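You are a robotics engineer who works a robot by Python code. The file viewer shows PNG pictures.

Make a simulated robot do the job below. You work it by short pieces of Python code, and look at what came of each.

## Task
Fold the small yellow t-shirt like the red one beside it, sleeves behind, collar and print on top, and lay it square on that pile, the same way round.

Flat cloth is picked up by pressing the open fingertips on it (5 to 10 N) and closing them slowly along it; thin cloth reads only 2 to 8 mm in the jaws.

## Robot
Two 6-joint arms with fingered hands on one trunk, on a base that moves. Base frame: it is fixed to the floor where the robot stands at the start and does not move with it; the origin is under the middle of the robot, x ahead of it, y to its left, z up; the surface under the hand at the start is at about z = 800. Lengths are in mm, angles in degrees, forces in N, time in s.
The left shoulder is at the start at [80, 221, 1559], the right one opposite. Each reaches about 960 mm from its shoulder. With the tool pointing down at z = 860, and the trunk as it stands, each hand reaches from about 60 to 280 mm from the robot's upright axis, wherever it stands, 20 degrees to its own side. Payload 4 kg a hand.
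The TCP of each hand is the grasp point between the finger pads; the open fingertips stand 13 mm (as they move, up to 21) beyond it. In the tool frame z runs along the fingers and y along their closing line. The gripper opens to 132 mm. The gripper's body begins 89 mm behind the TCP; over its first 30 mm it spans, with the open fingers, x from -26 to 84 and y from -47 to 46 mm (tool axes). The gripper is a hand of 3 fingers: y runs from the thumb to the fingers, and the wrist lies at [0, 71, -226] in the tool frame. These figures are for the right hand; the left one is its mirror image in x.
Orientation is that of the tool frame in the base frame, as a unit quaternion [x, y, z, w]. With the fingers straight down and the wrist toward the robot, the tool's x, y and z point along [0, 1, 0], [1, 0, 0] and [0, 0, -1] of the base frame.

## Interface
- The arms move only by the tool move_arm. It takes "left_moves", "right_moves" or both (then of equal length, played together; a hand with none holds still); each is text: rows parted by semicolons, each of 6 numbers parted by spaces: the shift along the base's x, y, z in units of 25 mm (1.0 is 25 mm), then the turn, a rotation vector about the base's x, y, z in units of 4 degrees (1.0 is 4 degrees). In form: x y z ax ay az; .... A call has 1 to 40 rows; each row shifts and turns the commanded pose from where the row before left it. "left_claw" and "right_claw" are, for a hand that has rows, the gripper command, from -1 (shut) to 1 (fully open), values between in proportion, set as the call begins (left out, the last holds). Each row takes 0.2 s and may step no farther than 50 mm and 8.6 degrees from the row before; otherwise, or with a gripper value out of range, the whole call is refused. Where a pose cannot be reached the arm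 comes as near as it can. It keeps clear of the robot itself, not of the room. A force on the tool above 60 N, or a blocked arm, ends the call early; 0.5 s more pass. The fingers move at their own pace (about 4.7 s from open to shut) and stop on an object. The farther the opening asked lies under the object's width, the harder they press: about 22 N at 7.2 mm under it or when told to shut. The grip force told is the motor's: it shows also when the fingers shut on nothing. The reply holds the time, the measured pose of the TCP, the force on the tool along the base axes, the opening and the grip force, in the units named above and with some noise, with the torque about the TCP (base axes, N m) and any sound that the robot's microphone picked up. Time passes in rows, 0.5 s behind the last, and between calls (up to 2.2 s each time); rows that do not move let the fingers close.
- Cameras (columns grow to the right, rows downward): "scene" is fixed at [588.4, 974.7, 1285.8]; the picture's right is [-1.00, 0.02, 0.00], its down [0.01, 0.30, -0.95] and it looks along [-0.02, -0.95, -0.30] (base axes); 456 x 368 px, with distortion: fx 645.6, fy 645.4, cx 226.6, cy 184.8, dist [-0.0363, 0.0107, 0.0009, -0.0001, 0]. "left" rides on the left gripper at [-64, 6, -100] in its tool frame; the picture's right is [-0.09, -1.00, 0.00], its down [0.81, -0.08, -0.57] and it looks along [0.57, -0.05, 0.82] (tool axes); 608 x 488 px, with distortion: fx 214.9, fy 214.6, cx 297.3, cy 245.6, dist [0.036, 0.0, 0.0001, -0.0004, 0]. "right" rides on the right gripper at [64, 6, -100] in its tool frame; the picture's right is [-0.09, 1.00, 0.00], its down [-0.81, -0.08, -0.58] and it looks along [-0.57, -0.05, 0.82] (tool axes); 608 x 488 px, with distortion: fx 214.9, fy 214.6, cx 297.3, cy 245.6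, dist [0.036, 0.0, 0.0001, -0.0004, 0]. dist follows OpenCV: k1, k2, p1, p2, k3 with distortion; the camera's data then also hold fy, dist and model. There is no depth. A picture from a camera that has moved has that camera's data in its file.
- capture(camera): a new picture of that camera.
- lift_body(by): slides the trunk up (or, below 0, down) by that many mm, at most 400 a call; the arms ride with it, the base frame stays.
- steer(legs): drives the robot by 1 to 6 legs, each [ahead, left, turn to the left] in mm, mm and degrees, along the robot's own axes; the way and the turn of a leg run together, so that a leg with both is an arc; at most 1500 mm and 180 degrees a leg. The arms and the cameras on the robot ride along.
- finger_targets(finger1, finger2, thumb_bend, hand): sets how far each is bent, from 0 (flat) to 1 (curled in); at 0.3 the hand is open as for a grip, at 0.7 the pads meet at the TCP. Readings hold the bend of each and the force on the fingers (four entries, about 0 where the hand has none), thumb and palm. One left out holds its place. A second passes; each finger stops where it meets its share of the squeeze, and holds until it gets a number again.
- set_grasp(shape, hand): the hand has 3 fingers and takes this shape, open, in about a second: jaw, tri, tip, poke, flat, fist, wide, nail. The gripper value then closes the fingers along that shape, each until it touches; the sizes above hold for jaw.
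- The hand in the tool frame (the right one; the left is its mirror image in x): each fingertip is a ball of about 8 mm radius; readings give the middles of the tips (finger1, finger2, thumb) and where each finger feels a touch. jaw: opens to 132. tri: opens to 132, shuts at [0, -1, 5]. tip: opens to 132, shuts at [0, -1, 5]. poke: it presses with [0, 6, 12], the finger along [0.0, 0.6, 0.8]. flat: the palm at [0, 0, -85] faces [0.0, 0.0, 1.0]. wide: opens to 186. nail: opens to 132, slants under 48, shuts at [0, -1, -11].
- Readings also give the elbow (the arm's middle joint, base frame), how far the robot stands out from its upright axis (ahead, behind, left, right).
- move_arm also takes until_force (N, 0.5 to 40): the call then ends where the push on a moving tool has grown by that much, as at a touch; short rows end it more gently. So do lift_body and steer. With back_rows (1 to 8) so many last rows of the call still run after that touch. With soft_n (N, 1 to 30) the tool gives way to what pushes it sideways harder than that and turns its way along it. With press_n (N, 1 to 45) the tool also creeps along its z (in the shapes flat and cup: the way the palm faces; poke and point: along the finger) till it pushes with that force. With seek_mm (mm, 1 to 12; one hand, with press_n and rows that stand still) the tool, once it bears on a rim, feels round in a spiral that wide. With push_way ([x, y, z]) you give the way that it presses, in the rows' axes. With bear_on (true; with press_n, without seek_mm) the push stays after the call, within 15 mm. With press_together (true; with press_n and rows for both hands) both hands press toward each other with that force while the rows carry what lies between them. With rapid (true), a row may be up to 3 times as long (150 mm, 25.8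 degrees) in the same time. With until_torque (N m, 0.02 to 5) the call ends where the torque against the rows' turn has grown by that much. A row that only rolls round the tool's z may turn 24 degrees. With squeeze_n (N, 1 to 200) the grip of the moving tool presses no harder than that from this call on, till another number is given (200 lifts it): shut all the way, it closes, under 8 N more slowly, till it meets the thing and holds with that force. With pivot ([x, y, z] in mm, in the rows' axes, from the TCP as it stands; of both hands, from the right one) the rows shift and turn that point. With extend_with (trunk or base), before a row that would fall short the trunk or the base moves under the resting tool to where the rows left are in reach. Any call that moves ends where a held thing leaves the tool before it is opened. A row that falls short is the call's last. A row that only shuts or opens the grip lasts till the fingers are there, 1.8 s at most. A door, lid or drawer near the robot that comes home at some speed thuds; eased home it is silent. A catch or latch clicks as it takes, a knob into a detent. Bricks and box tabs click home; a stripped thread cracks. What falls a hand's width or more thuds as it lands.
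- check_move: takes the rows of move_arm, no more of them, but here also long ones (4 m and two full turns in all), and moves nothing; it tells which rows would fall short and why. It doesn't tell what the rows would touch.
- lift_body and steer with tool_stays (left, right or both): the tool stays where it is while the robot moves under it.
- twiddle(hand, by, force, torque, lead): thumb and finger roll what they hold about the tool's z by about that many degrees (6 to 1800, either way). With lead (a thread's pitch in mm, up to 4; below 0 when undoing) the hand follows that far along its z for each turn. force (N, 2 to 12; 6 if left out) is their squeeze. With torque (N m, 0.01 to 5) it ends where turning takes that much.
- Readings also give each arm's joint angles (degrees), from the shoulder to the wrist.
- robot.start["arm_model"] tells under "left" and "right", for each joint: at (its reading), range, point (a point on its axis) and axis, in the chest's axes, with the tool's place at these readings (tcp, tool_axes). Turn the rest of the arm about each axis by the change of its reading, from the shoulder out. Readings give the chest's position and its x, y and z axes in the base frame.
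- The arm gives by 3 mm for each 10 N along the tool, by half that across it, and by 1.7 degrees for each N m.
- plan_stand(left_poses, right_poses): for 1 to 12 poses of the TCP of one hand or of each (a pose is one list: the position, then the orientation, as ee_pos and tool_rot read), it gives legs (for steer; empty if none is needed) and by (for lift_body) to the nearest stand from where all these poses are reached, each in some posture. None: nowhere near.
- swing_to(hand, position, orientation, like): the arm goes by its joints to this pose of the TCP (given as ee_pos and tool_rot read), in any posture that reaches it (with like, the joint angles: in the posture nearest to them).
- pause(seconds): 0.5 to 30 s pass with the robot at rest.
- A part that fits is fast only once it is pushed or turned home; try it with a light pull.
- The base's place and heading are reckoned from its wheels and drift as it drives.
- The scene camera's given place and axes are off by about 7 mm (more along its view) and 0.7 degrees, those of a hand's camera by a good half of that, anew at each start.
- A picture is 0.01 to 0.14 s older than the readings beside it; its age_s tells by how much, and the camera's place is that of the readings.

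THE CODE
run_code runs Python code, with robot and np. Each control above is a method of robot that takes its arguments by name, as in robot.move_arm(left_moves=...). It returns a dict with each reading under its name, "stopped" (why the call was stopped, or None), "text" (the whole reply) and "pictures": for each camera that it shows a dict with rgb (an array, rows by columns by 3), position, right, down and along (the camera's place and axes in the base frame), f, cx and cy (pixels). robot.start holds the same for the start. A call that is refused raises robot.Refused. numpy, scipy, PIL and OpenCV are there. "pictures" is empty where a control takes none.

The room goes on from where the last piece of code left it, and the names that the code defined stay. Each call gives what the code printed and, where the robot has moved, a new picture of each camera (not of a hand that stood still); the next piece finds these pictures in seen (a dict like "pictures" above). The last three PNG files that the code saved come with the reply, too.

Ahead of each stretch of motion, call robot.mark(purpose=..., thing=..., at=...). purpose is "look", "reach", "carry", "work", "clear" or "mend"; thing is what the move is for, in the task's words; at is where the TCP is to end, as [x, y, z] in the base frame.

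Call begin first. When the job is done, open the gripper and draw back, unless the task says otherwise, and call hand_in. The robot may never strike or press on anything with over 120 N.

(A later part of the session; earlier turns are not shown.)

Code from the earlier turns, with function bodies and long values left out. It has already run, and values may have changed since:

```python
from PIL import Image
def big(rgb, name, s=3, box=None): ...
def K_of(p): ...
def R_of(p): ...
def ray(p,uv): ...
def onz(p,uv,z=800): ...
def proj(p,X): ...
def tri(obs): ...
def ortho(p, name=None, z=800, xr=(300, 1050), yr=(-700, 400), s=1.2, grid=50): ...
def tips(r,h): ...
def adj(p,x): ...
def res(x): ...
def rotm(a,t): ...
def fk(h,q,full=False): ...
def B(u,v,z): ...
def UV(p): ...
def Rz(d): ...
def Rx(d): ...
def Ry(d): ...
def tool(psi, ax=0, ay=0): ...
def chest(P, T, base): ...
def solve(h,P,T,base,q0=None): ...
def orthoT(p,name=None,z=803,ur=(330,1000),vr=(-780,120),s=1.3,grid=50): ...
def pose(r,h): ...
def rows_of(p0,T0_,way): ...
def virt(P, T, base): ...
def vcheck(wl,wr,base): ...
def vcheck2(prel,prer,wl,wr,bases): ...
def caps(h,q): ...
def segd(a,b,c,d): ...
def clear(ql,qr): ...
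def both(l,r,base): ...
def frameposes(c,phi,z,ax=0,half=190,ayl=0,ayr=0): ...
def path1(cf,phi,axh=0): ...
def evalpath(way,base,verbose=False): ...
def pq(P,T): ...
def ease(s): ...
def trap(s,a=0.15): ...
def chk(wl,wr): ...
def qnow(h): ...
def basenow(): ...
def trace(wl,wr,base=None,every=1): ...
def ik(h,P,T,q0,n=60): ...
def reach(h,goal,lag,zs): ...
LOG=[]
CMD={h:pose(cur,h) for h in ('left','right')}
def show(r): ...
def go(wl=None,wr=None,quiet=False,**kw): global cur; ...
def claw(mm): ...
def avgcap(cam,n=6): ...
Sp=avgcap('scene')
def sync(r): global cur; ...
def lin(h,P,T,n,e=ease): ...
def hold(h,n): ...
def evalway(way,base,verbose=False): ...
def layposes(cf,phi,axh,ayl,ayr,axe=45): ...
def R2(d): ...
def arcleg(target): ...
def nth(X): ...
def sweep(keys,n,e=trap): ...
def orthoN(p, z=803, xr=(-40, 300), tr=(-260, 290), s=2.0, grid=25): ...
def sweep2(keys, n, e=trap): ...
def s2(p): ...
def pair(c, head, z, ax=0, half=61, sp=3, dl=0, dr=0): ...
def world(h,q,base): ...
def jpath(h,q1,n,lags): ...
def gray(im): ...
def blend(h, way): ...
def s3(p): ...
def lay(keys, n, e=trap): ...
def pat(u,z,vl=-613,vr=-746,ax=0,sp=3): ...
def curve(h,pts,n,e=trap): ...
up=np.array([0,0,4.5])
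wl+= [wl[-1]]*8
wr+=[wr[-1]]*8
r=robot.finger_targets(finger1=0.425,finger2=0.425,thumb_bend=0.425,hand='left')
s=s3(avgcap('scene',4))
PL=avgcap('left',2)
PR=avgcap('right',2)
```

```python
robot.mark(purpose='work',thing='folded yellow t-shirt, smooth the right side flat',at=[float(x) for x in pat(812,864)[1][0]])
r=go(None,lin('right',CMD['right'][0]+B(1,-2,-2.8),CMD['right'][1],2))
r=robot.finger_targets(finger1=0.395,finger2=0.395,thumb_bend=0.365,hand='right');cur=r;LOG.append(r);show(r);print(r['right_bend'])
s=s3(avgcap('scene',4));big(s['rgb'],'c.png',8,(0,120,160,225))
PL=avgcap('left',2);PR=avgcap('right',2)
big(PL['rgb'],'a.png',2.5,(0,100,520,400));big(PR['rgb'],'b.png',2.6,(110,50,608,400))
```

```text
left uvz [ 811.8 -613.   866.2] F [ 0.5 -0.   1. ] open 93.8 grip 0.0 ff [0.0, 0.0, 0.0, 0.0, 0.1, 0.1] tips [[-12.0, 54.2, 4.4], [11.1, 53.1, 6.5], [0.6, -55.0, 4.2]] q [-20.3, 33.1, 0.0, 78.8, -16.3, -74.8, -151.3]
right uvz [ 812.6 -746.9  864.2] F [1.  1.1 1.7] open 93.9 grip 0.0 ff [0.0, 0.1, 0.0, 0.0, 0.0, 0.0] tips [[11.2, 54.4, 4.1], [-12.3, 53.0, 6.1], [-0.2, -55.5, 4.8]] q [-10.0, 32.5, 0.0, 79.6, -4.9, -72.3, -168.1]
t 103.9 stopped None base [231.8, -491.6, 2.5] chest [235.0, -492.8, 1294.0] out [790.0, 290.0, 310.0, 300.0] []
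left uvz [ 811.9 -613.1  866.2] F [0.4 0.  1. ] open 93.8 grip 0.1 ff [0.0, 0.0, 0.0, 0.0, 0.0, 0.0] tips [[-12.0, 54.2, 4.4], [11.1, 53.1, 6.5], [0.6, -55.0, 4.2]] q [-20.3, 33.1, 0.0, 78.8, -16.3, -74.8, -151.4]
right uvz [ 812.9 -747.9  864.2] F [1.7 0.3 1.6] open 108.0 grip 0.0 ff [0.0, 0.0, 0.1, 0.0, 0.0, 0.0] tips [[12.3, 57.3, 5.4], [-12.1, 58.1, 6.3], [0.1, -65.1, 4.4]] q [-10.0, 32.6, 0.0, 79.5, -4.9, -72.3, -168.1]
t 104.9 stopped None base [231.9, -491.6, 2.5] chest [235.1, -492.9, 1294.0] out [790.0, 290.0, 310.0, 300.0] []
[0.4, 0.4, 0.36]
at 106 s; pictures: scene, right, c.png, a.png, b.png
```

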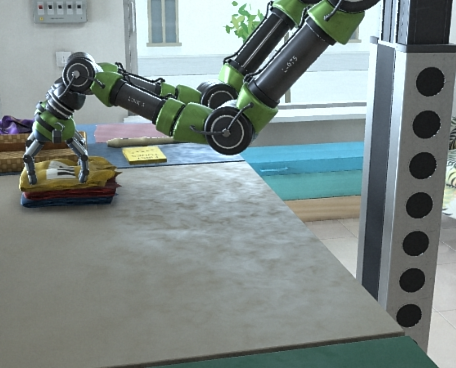

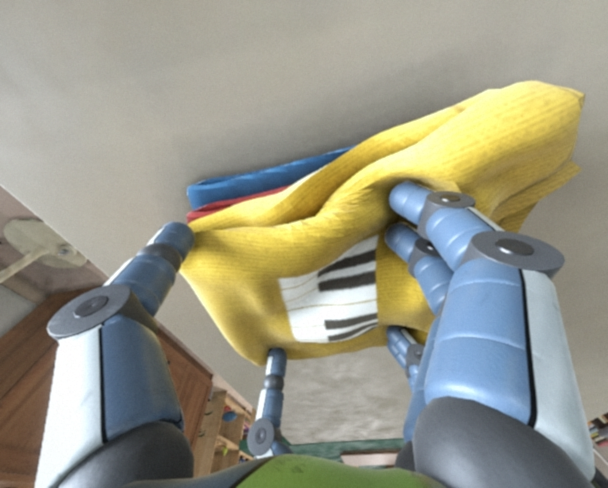

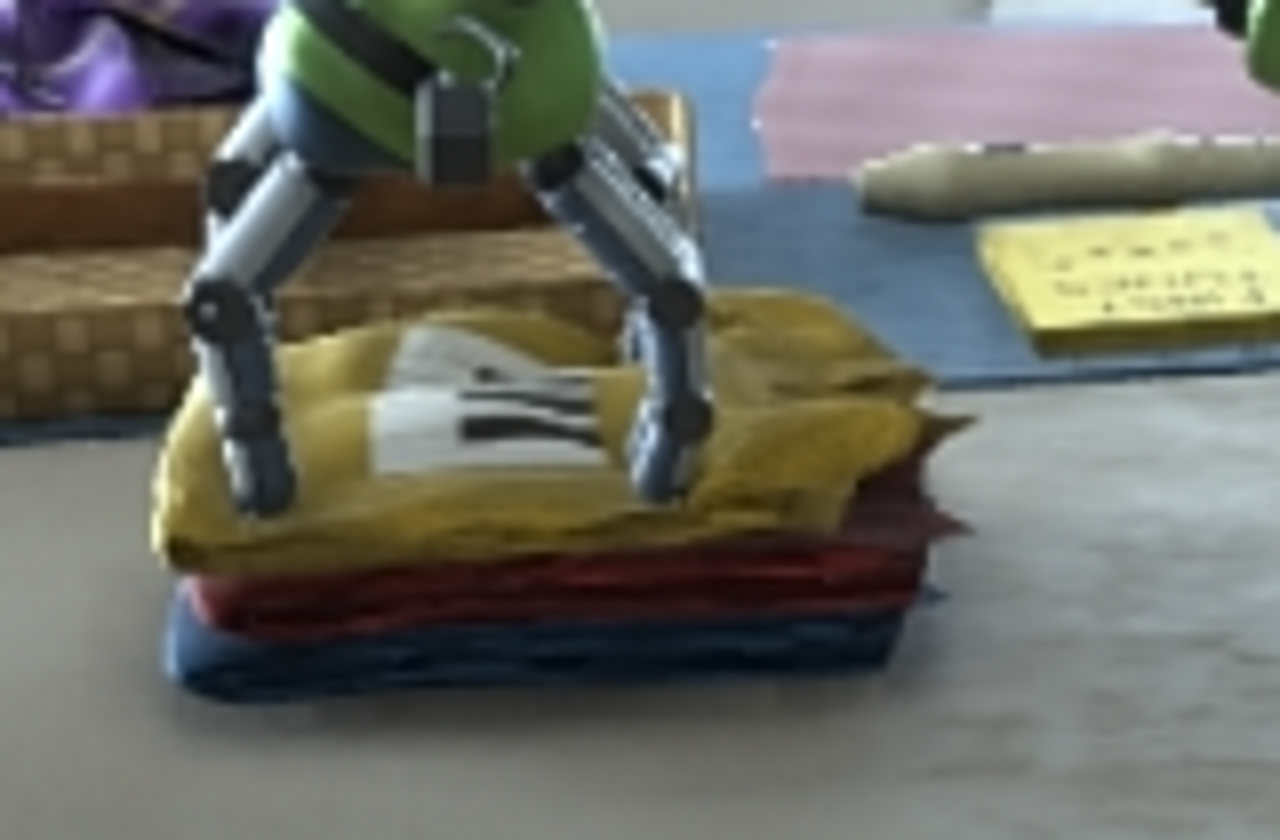

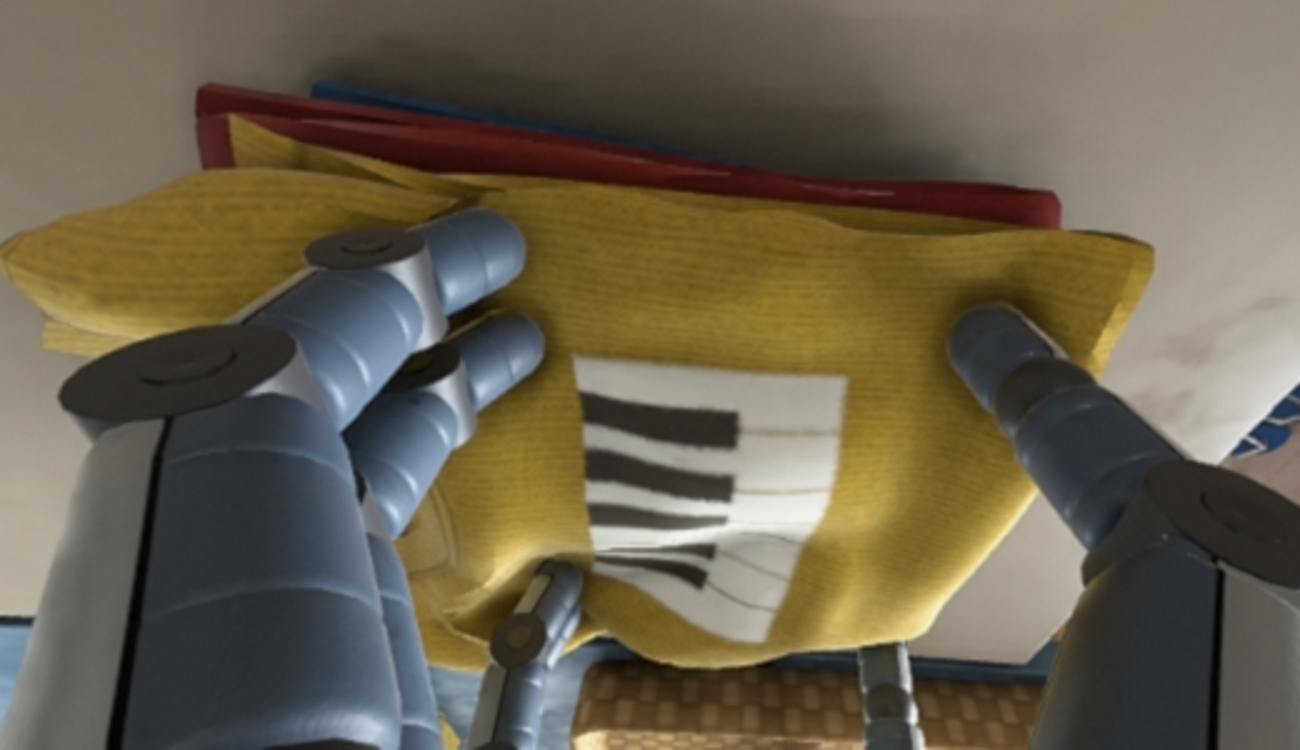

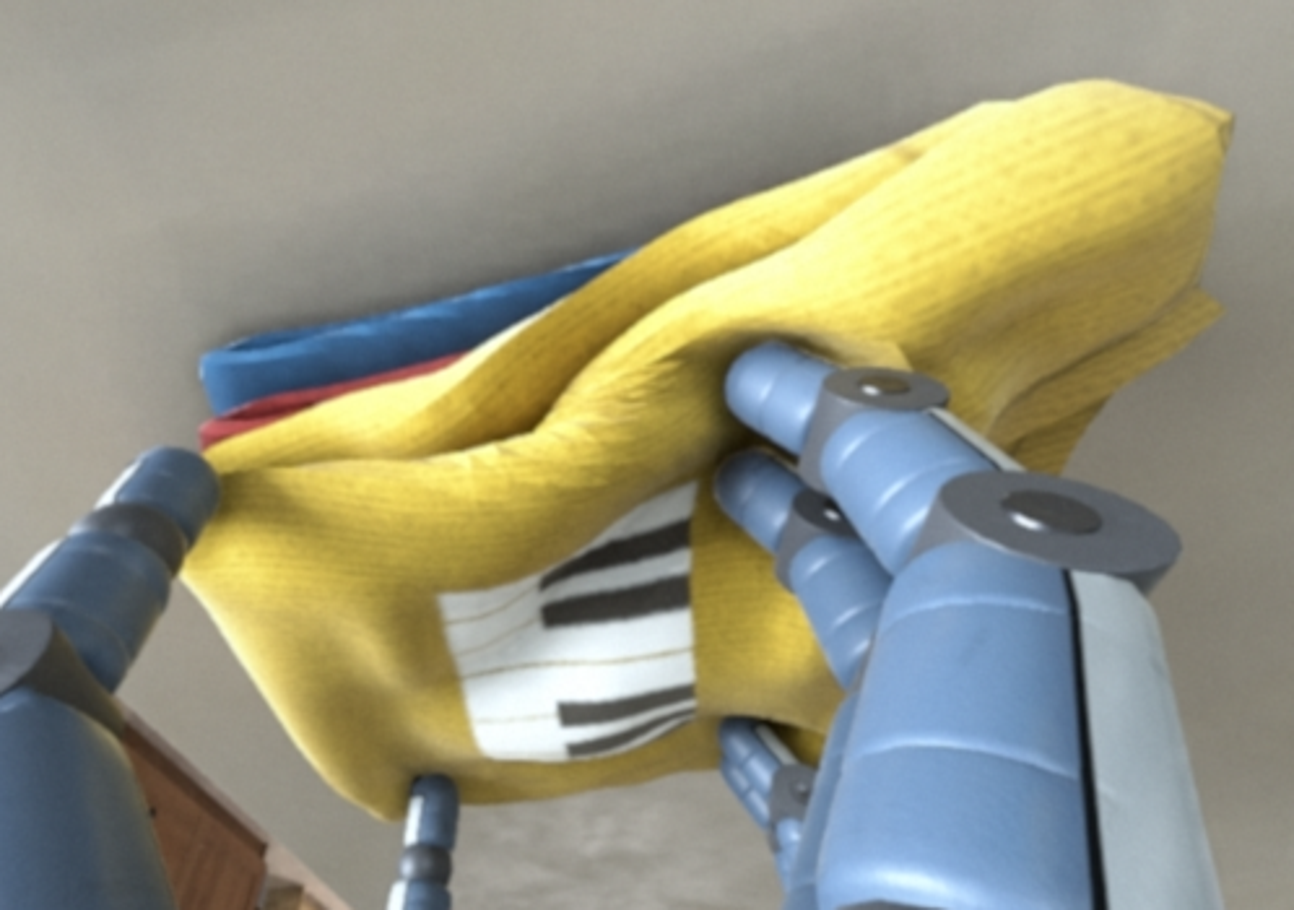

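```python
robot.mark(purpose='clear',thing='folded yellow t-shirt, lift off after smoothing',at=[float(x) for x in pat(770,950)[0][0]])
l,r_=pat(811,900,vr=-748);l2,r2=pat(768,955,vr=-746)
wl=curve('left',[l,l2],10);wr=curve('right',[r_,r2],10);c=chk(wl,wr);print(c)
if 'every row' in c:
    r=go(wl,wr)
    s=s3(avgcap('scene',6));PL=avgcap('left',3);PR=avgcap('right',3)
    big(s['rgb'],'c.png',8,(0,120,160,225))
    a=orthoT(PL,None,z=862,ur=(610,930),vr=(-830,-520),s=2);b=orthoT(PR,None,z=862,ur=(610,930),vr=(-830,-520),s=2)
    Image.fromarray(np.hstack([a,b])).save('a.png')
```

```text
every row is in reach
left uvz [ 811.1 -612.6  901.7] F [-0.2  0.2  0. ] open 94.2 grip 0.0 ff [0.0, 0.0, 0.0, 0.0, 0.1, 0.0] tips [[-12.0, 54.2, 4.4], [12.0, 53.9, 5.6], [0.6, -55.0, 4.2]] q [-20.4, 34.7, 0.0, 82.3, -16.0, -79.6, -152.8]
right uvz [ 812.  -748.   900.4] F [-0.   0.4 -0.5] open 109.1 grip 0.1 ff [0.0, 0.1, 0.0, 0.0, 0.1, 0.0] tips [[12.0, 58.4, 4.9], [-11.8, 59.5, 5.4], [0.1, -65.1, 4.4]] q [-9.9, 34.2, 0.0, 83.1, -4.7, -77.3, -168.6]
t 107.2 stopped stopped in row 4 (left hand): the held thing left the tool; the commanded pose is now the measured one base [231.8, -491.6, 2.5] chest [235.2, -492.9, 1294.0] out [790.0, 290.0, 310.0, 300.0] []
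at 107 s; pictures: scene, right, left, c.png, a.png
```

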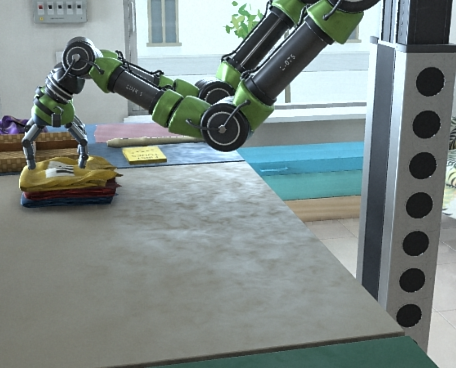

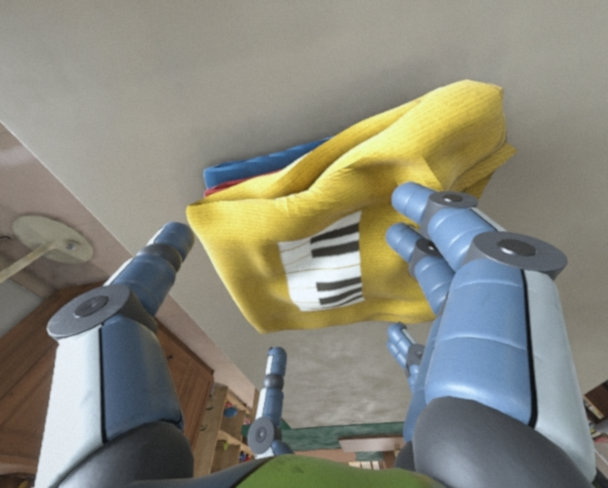

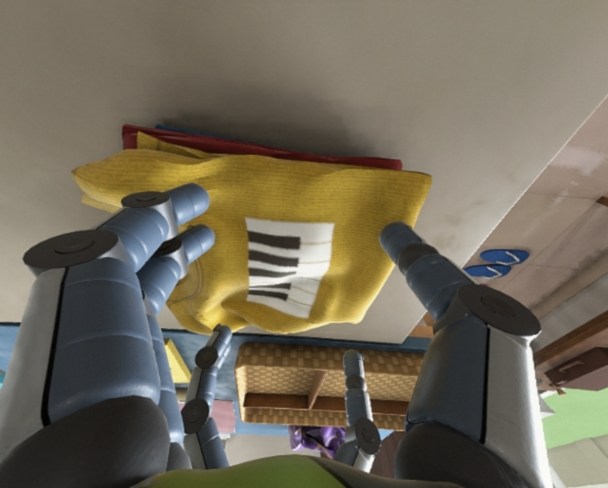

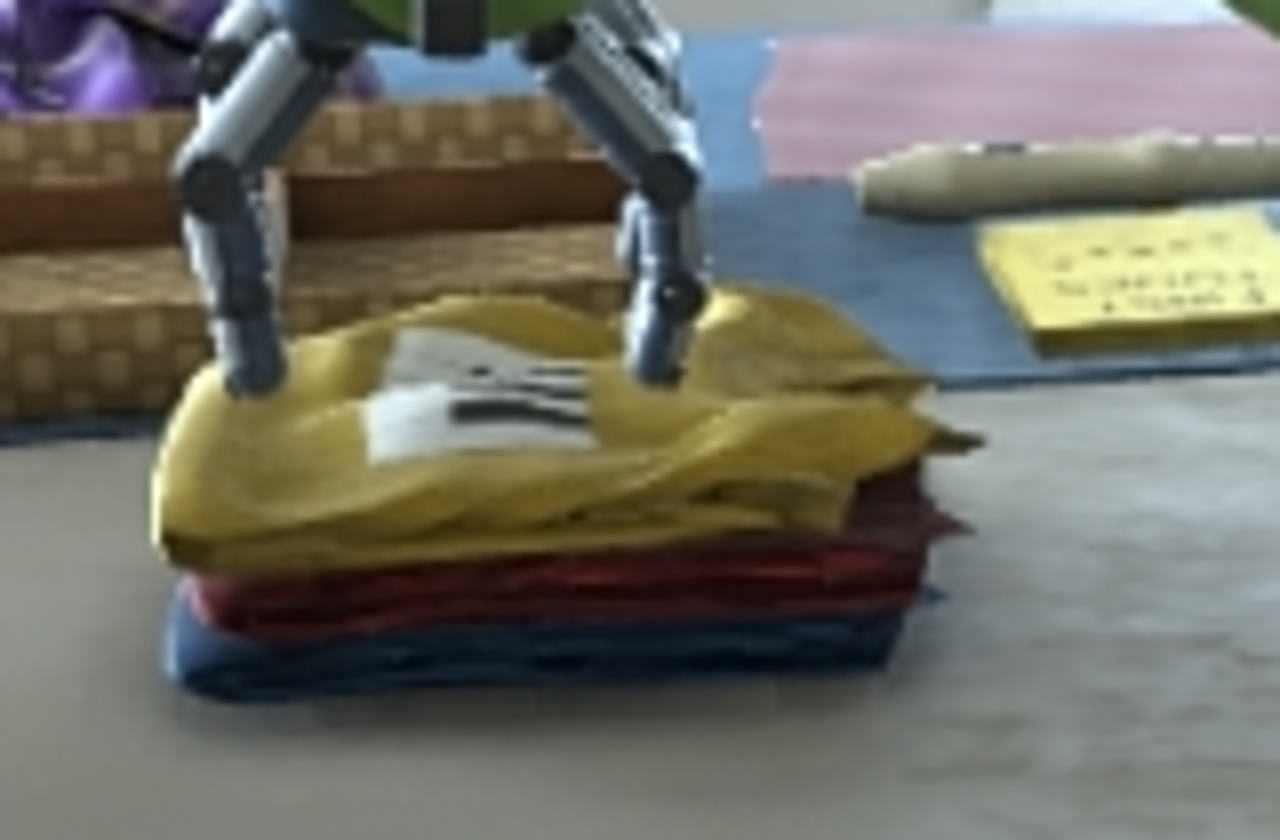

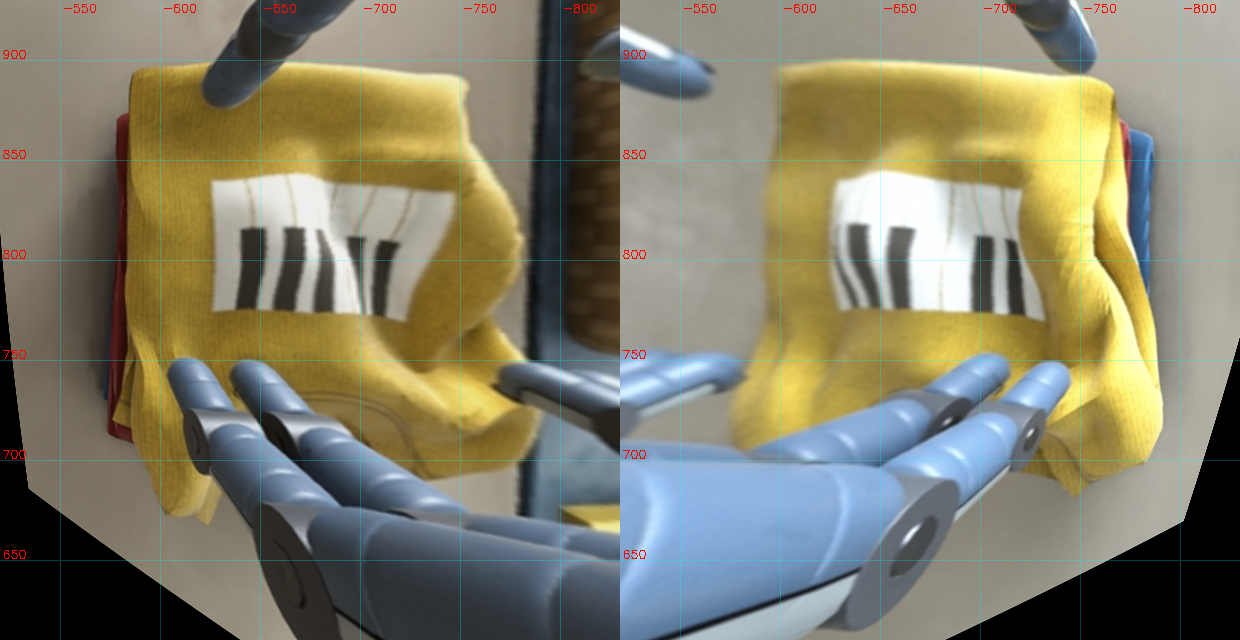

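```python
def pat2(ul,vl,ur,vr,z,dr=-10):
    l,_=pair((ul,vl),0.3,z,0,0,3,-1,dr);_,r=pair((ur,vr),0.3,z,0,0,3,-1,dr);return l,r
A=[pat2(860,-620,862,-749,902),pat2(868,-622,868,-752,885),pat2(868,-622,868,-756,863)]
wl=curve('left',[a[0] for a in A],9);wr=curve('right',[a[1] for a in A],9)
wl+=[wl[-1]]*2;wr+=[wr[-1]]*2
trace(wl,wr,every=20);c=chk(wl,wr);print(c)
print(both(*pat2(770,-611,774,-768,861,-13),basenow()))
if 'every row' in c:
    robot.mark(purpose='work',thing='folded yellow t-shirt, pat the side folds flat',at=[float(x) for x in A[-1][1][0]])
    r=go(wl,wr)
    s=s3(avgcap('scene',4));big(s['rgb'],'c.png',8,(0,120,160,225))
```

```text
0 [ -20.   36.   80.  -16.  -79. -153.] 0 19 [ -10.   35.   80.   -5.  -76. -169.] 0 3 (26, 'wrist', 'wrist')
10 [ -18.   43.   61.  -16.  -67. -151.] 0 21 [  -9.   42.   61.   -5.  -64. -168.] 0 4 (25, 'wrist', 'wrist')
every row is in reach
L [ -22.   27.   87.  -17.  -78. -150.] e0 m22 R [  -8.   27.   88.   -6.  -75. -167.] e0 m5 clear (45, 'wrist', 'wrist')
left uvz [ 867.6 -622.   863.9] F [-0.1 -0.3  2. ] open 94.4 grip 0.2 ff [0.0, 0.0, 0.0, 0.0, 0.0, 0.0] tips [[-12.0, 54.2, 4.4], [11.6, 55.3, 4.5], [0.6, -55.0, 4.2]] q [-18.5, 42.7, 0.0, 61.6, -15.8, -67.2, -150.9]
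right uvz [ 867.9 -756.2  864.3] F [0.4 0.1 3.3] open 109.9 grip 0.1 ff [0.0, 0.0, 0.0, 0.0, 0.0, 0.0] tips [[12.2, 58.7, 5.4], [-11.8, 59.5, 5.4], [0.1, -65.1, 4.4]] q [-9.1, 42.1, 0.0, 62.7, -4.4, -65.0, -168.4]
t 109.5 stopped None base [231.8, -491.6, 2.5] chest [235.1, -492.9, 1294.1] out [840.0, 290.0, 310.0, 300.0] []
at 110 s; pictures: scene, right, left, c.png
```

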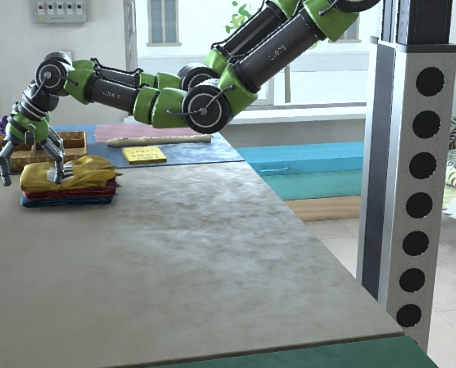

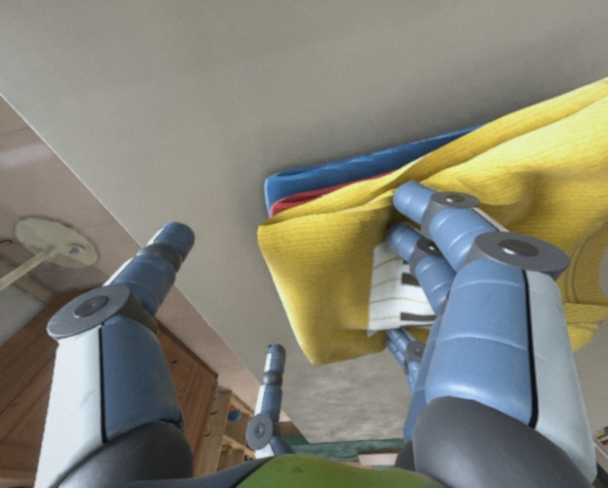

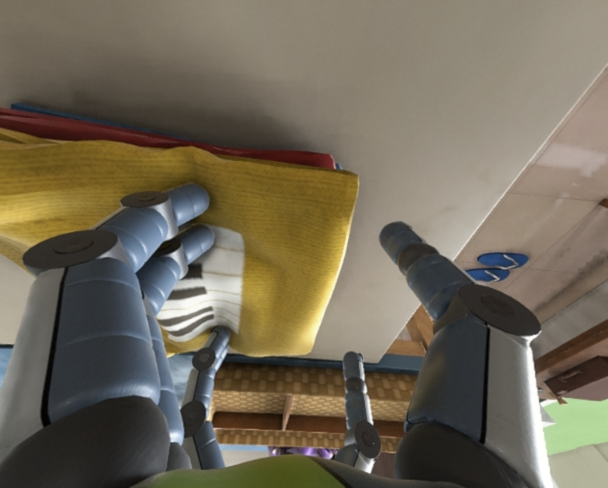

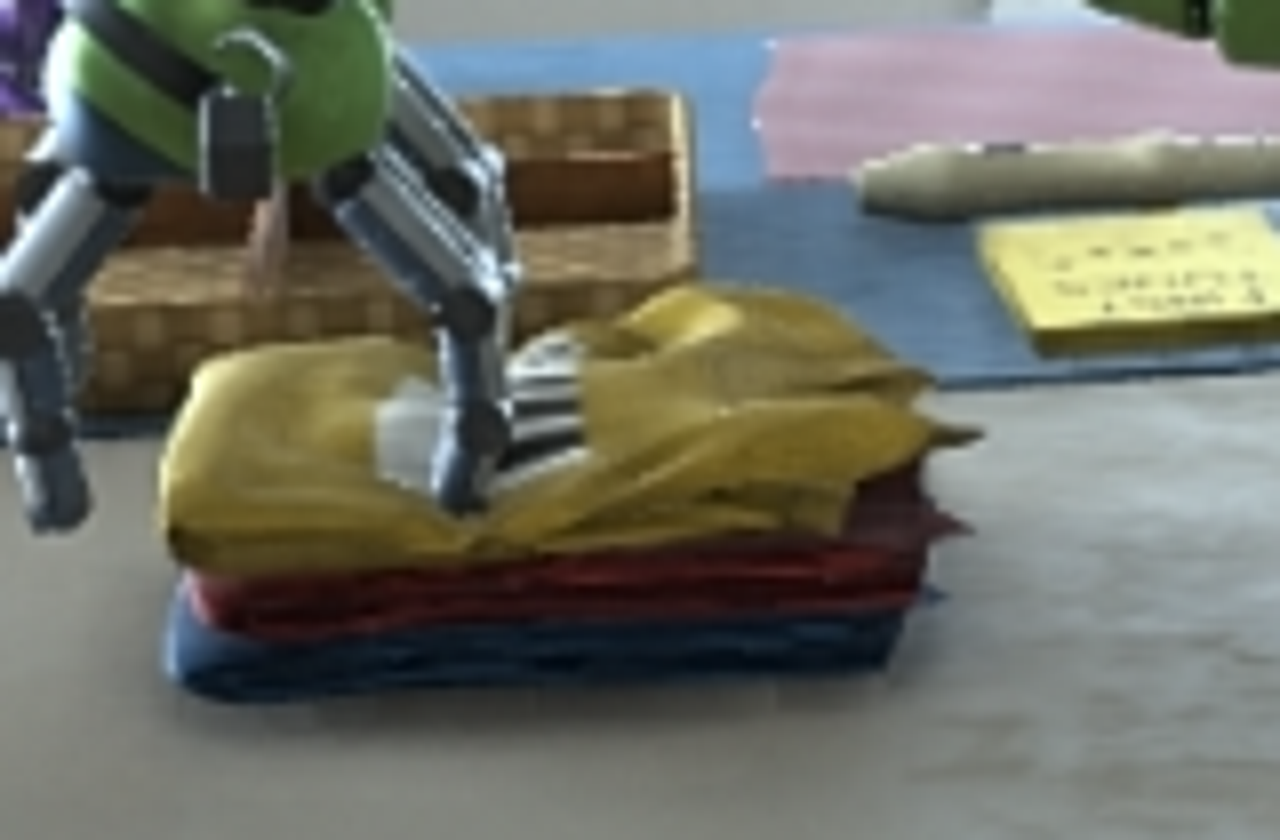

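```python
A=[pat2(867,-622,867,-756,888),pat2(822,-617,822,-762,908,-12),pat2(773,-612,777,-767,893,-13),pat2(772,-612,776,-768,861,-13)]
wl=curve('left',[a[0] for a in A],14);wr=curve('right',[a[1] for a in A],14)
wl+=[wl[-1]]*2;wr+=[wr[-1]]*2
trace(wl,wr,every=5);c=chk(wl,wr);print(c)
if 'every row' in c:
    robot.mark(purpose='work',thing='folded yellow t-shirt, pat the shoulders flat',at=[float(x) for x in A[-1][1][0]])
    r=go(wl,wr)
    s=s3(avgcap('scene',4));big(s['rgb'],'c.png',8,(0,120,160,225))
```

```text
0 [ -18.   43.   61.  -16.  -67. -151.] 0 21 [  -9.   42.   62.   -5.  -64. -168.] 0 4 (25, 'wrist', 'wrist')
5 [ -20.   38.   76.  -16.  -78. -153.] 0 19 [  -9.   38.   77.   -5.  -75. -168.] 0 4 (31, 'wrist', 'wrist')
10 [ -22.   29.   89.  -17.  -82. -152.] 0 20 [  -9.   28.   90.   -6.  -79. -168.] 0 4 (43, 'wrist', 'wrist')
15 [ -22.   28.   86.  -17.  -78. -150.] 0 22 [  -8.   27.   88.   -6.  -75. -167.] 0 5 (44, 'wrist', 'wrist')
every row is in reach
left uvz [ 771.7 -612.8  863.3] F [-0.1  0.3  5.7] open 94.6 grip 0.1 ff [0.0, 0.1, 0.0, 0.1, 0.0, 0.1] tips [[-12.0, 54.2, 4.4], [11.6, 55.3, 4.5], [0.6, -55.0, 4.2]] q [-22.3, 27.9, 0.0, 86.9, -17.1, -78.5, -150.6]
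right uvz [ 775.7 -768.2  862.8] F [ 0.9 -0.1  2.9] open 109.8 grip 0.0 ff [0.1, 0.0, 0.0, 0.0, 0.0, 0.1] tips [[12.2, 58.7, 5.4], [-12.2, 59.0, 5.9], [0.1, -65.1, 4.4]] q [-8.3, 27.0, 0.0, 88.4, -5.7, -75.8, -167.4]
t 112.8 stopped None base [231.8, -491.6, 2.5] chest [233.7, -493.0, 1294.2] out [760.0, 290.0, 310.0, 300.0] []
at 113 s; pictures: scene, right, left, c.png
```

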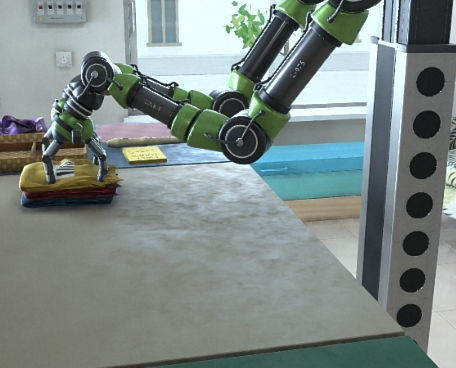

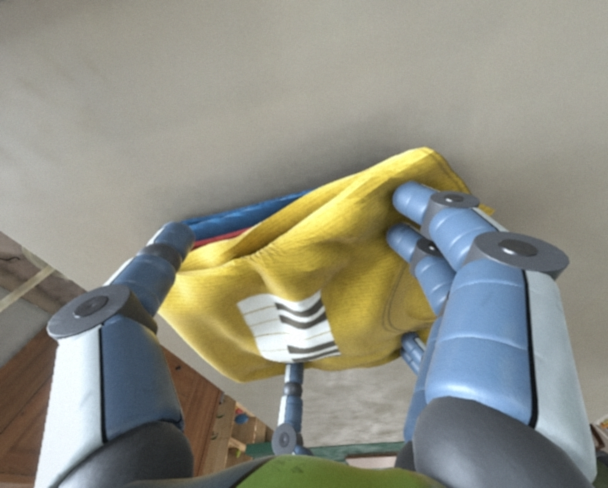

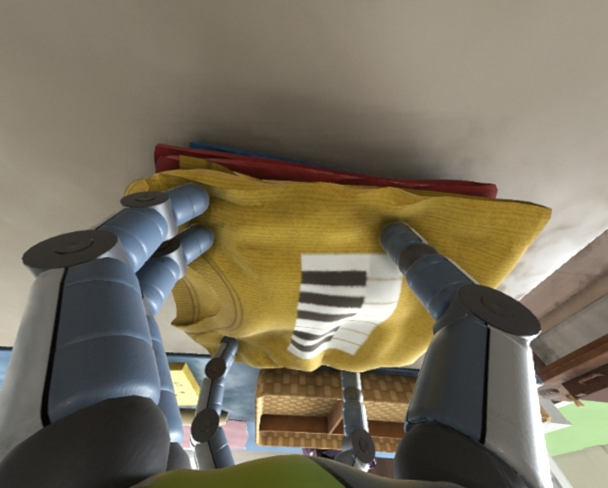

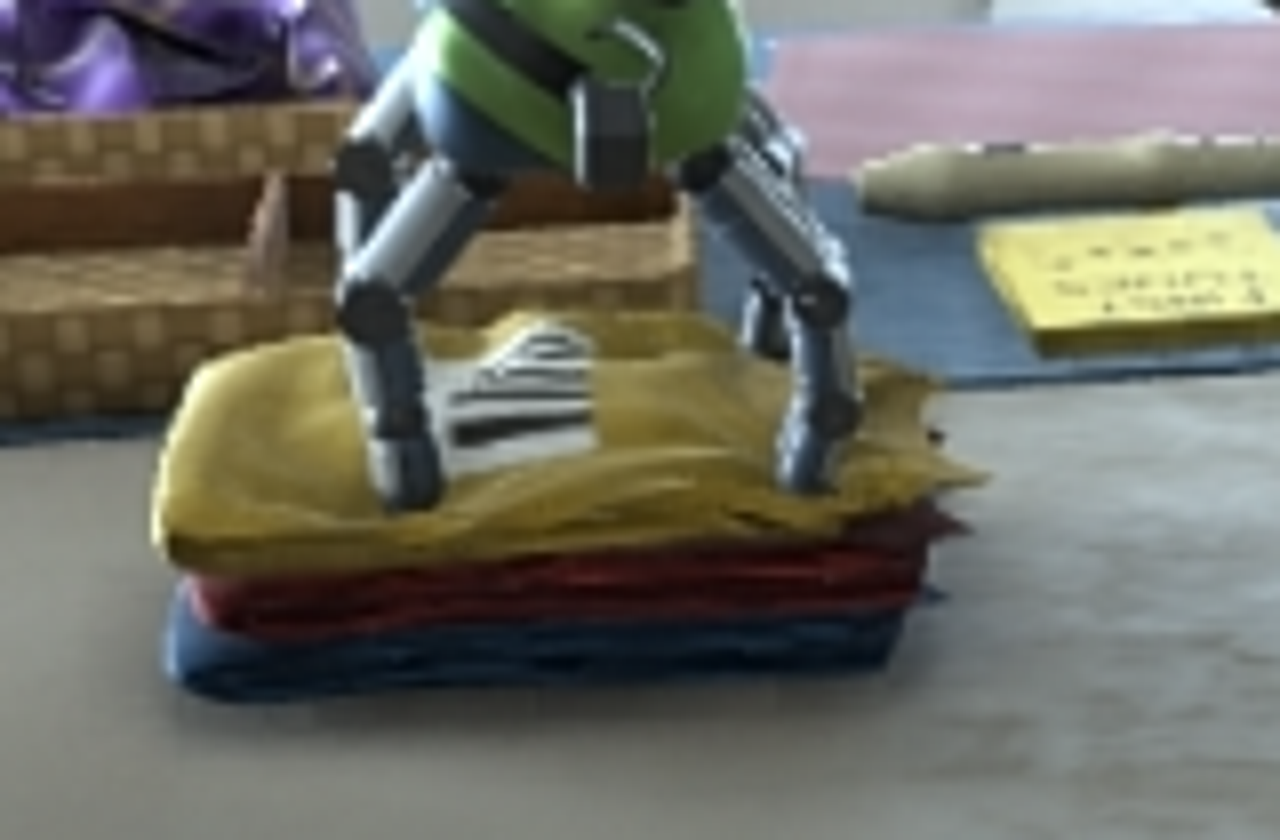

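```python
A=[pat2(772,-612,776,-768,905,-13),pat2(765,-608,765,-752,990,-12)]
wl=curve('left',[a[0] for a in A],9);wr=curve('right',[a[1] for a in A],9);c=chk(wl,wr);print(c)
if 'every row' in c:
    robot.mark(purpose='clear',thing='folded yellow t-shirt, lift the hands off',at=[float(x) for x in A[-1][0][0]])
    r=go(wl,wr)
    s=s3(avgcap('scene',6));PL=avgcap('left',3);PR=avgcap('right',3)
    big(s['rgb'],'c.png',8,(0,120,160,225))
    a=orthoT(PL,None,z=860,ur=(610,930),vr=(-830,-520),s=2);b=orthoT(PR,None,z=860,ur=(610,930),vr=(-830,-520),s=2)
    Image.fromarray(np.hstack([a,b])).save('a.png')
```

```text
every row is in reach
left uvz [ 771.4 -612.5  917.4] F [-0.  -0.1 -0.3] open 94.6 grip 0.2 ff [0.1, 0.1, 0.0, 0.1, 0.0, 0.0] tips [[-12.0, 54.2, 4.4], [11.6, 55.3, 4.5], [0.6, -55.0, 4.2]] q [-22.4, 30.9, 0.0, 91.8, -17.0, -85.8, -152.8]
right uvz [ 775.1 -767.6  918.2] F [0.2 0.4 0. ] open 109.8 grip 0.1 ff [0.0, 0.1, 0.0, 0.0, 0.0, 0.0] tips [[12.2, 58.7, 5.4], [-11.6, 58.7, 5.6], [0.1, -65.1, 4.4]] q [-8.3, 30.1, 0.0, 93.4, -5.2, -83.6, -168.6]
t 114.1 stopped stopped in row 5 (left hand): the held thing left the tool; the commanded pose is now the measured one base [231.8, -491.6, 2.5] chest [234.9, -493.1, 1294.0] out [750.0, 290.0, 310.0, 300.0] []
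at 114 s; pictures: scene, right, left, c.png, a.png
```

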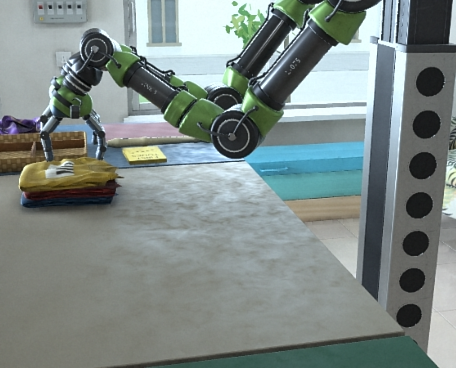

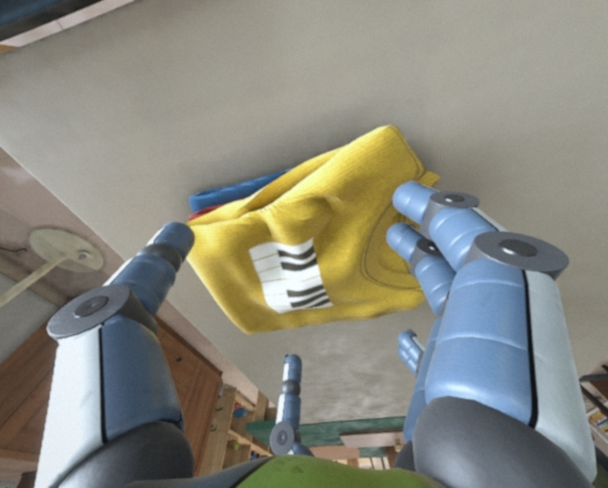

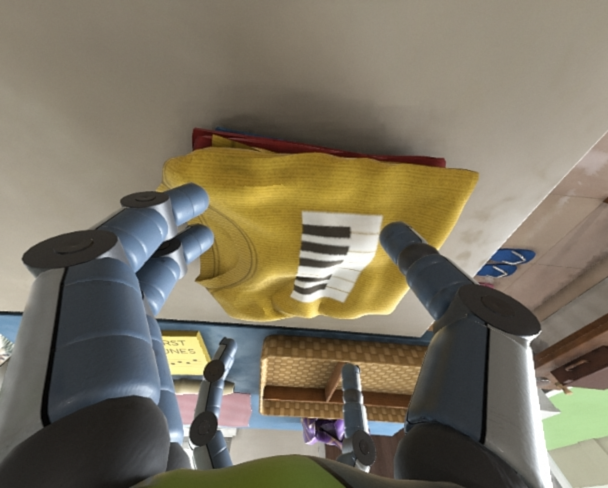

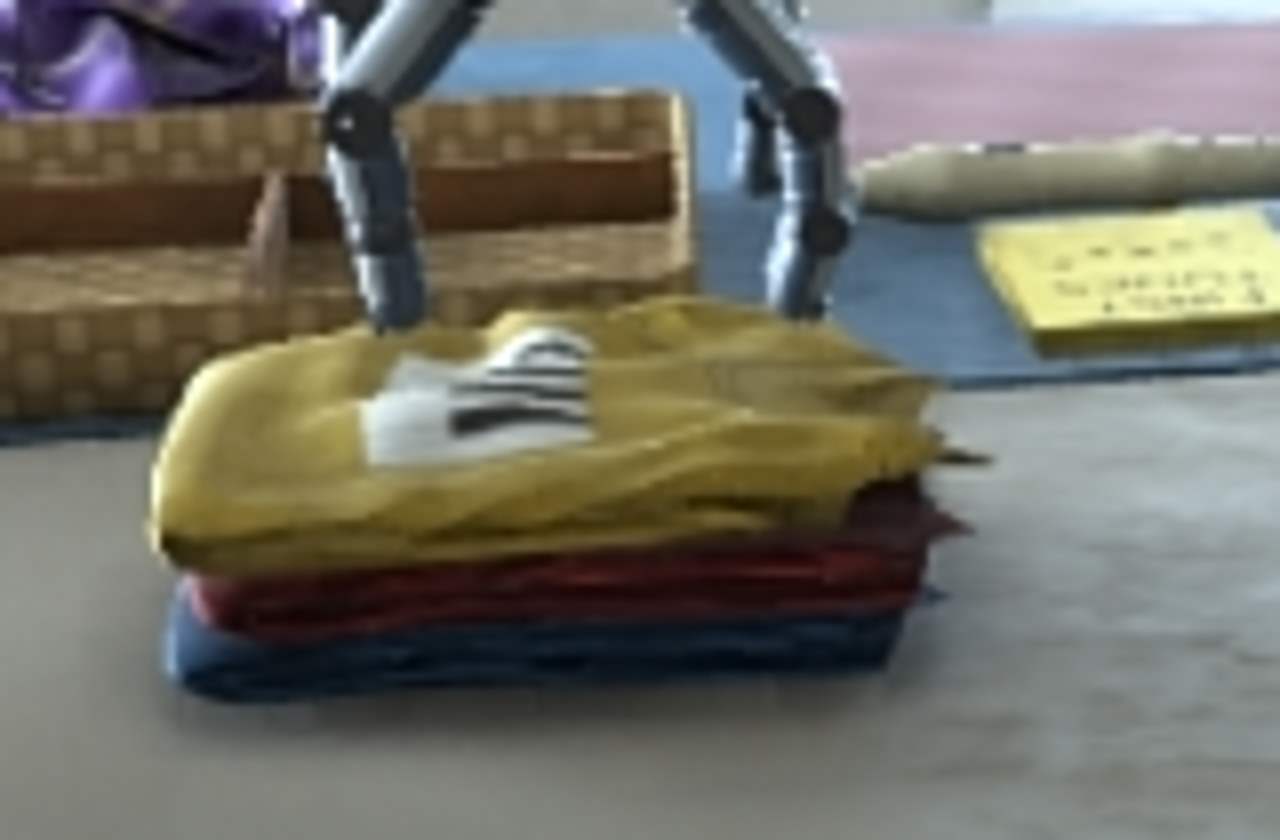

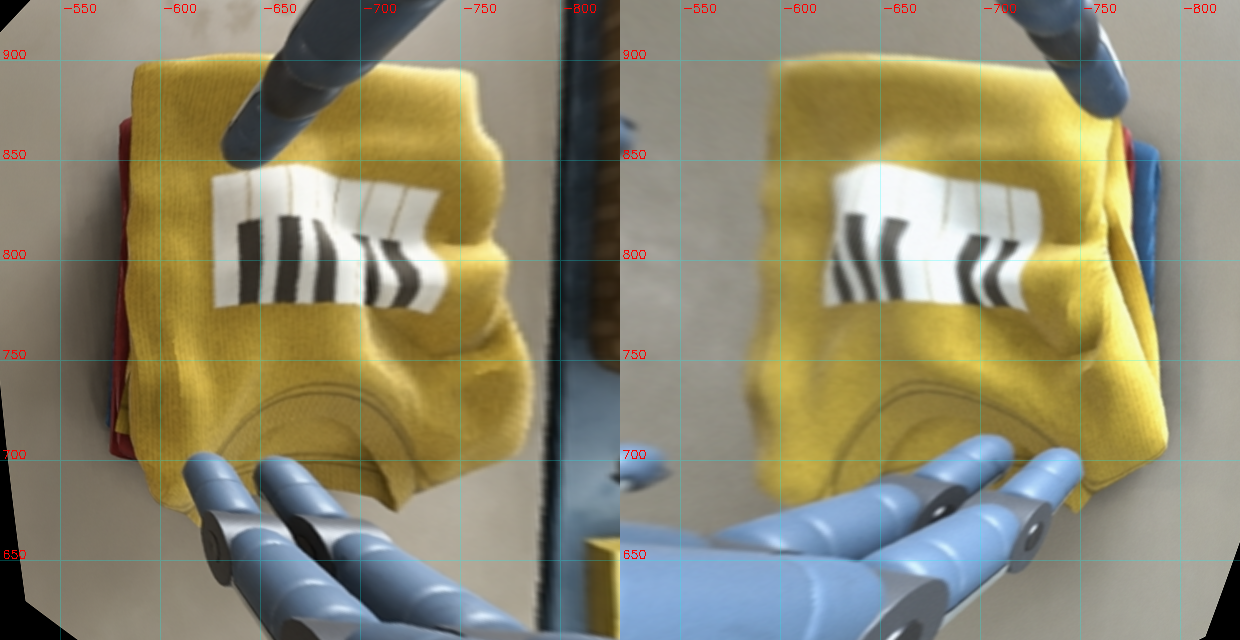

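```python
A=[pat2(762,-606,764,-762,975,-13),pat2(690,-560,690,-758,1030,-13)]
A[-1]=((A[-1][0][0],tool(180-1,10,3)),(A[-1][1][0],tool(180-13,10,-3)))
wl=curve('left',[a[0] for a in A],11);wr=curve('right',[a[1] for a in A],11);trace(wl,wr,every=5);c=chk(wl,wr);print(c)
if 'every row' in c:
    robot.mark(purpose='clear',thing='folded yellow t-shirt on the pile, draw back',at=[float(x) for x in A[-1][0][0]])
    r=go(wl,wr,left_claw=1,right_claw=1)
    s=s3(avgcap('scene',6));PL=avgcap('left',3);PR=avgcap('right',3)
    big(np.hstack([Sp['rgb'][120:225,0:160],s['rgb'][120:225,0:160]]),'c.png',4.3)
    a=orthoT(PL,None,z=858,ur=(610,930),vr=(-830,-520),s=2);b=orthoT(PR,None,z=858,ur=(610,930),vr=(-830,-520),s=2)
    Image.fromarray(np.hstack([a,b])).save('a.png')
```

```text
0 [ -22.   31.   92.  -17.  -86. -153.] 0 19 [  -9.   30.   93.   -5.  -83. -169.] 0 3 (42, 'wrist', 'wrist')
5 [ -24.   29.  107.  -21.  -91. -156.] 0 16 [ -10.   28.  108.   -8.  -88. -168.] 0 4 (42, 'wrist', 'wrist')
10 [ -24.   25.  123.  -23. -101. -161.] 0 11 [ -11.   25.  123.   -9.  -98. -170.] 0 2 (76, 'wrist', 'wrist')
every row is in reach
left uvz [ 690.3 -559.6 1029.6] F [-0.2 -0.3  0. ] open 131.4 grip 0.0 ff [0.0, 0.0, 0.0, 0.1, 0.0, 0.1] tips [[-12.4, 74.2, 5.8], [12.3, 74.1, 5.3], [-0.1, -74.8, 3.9]] q [-24.5, 25.0, 0.0, 123.3, -22.3, -101.2, -160.8]
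right uvz [ 690.1 -757.9 1029.9] F [0.8 0.4 0. ] open 131.2 grip 0.1 ff [0.1, 0.0, 0.0, 0.0, 0.1, 0.2] tips [[12.4, 74.6, 5.5], [-11.7, 74.0, 5.2], [0.4, -75.4, 3.6]] q [-11.0, 25.1, 0.0, 123.2, -9.6, -98.7, -169.6]
t 117.0 stopped None base [231.8, -491.6, 2.5] chest [234.4, -493.0, 1294.0] out [680.0, 290.0, 320.0, 300.0] []
at 117 s; pictures: scene, right, left, c.png, a.png
```

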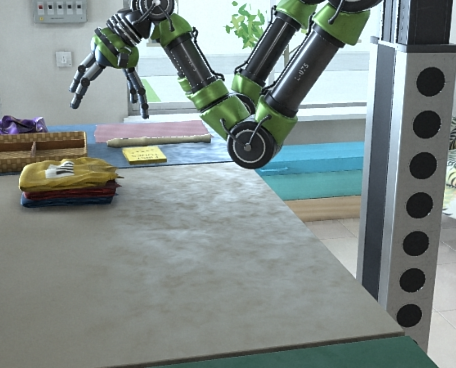

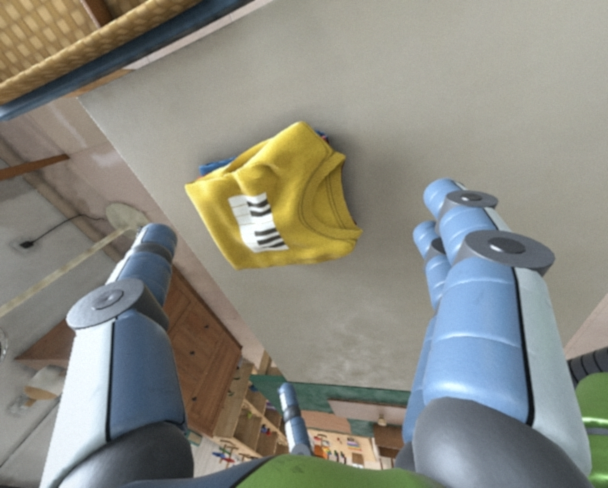

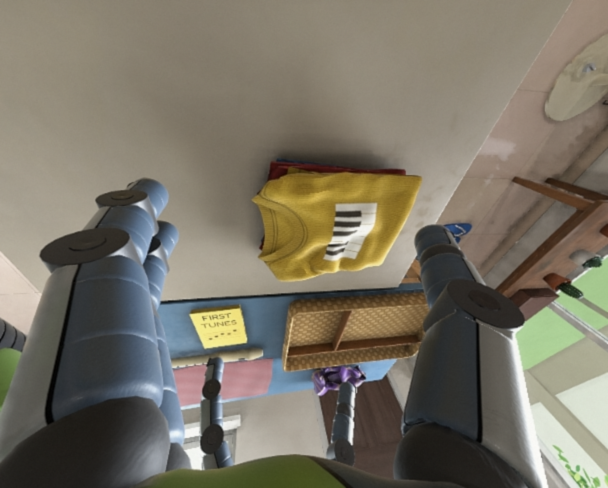

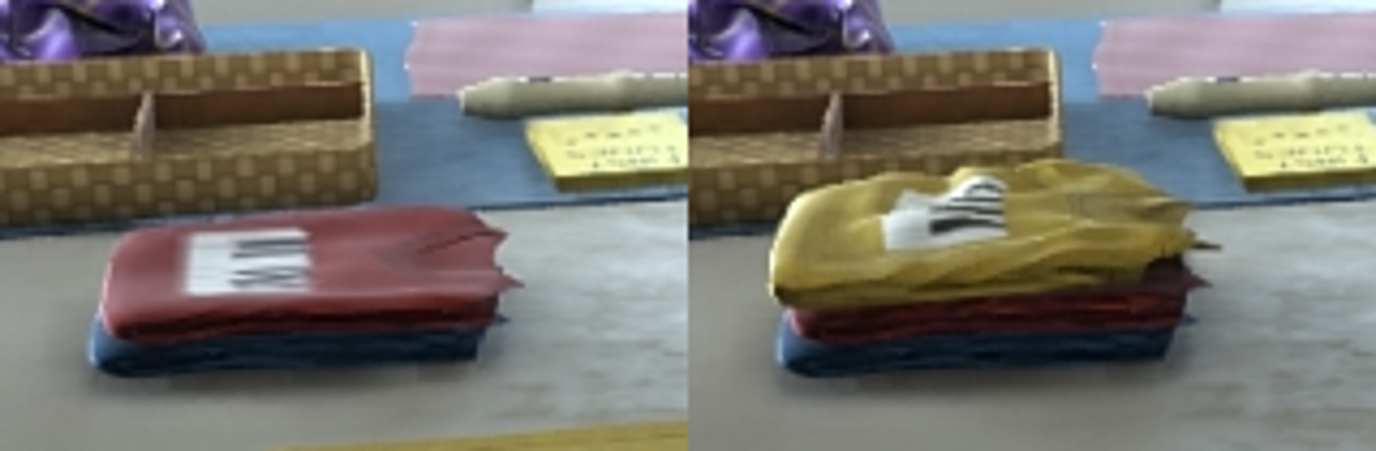

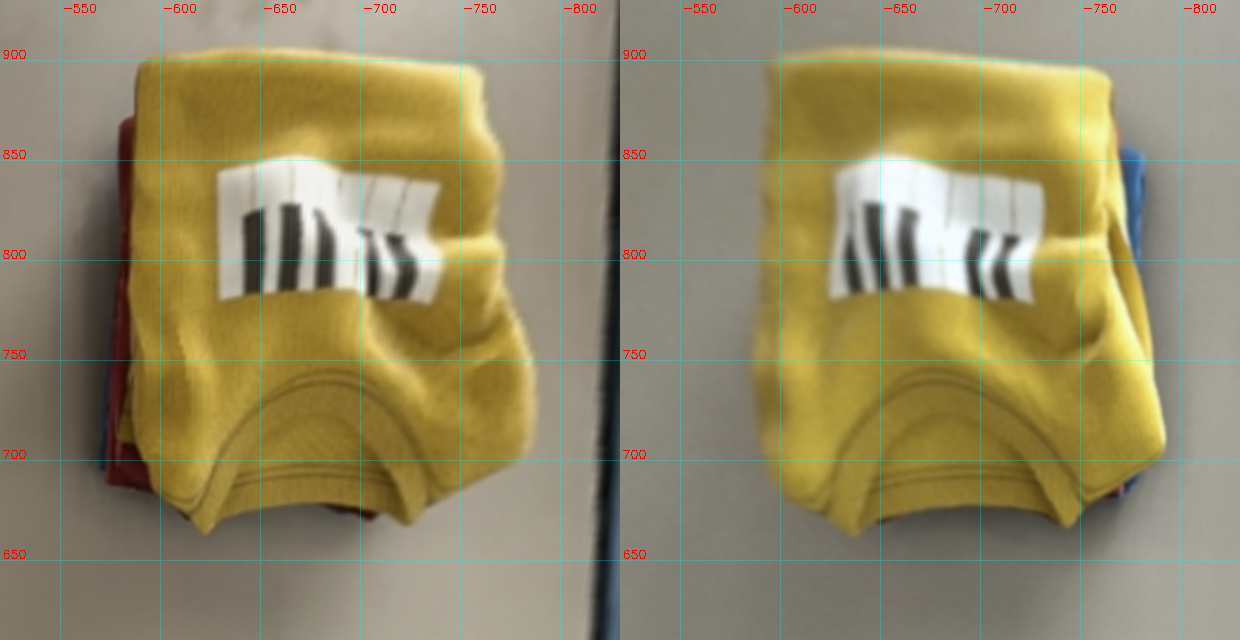

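Request:
hand_in()

```text
Handed in.
```

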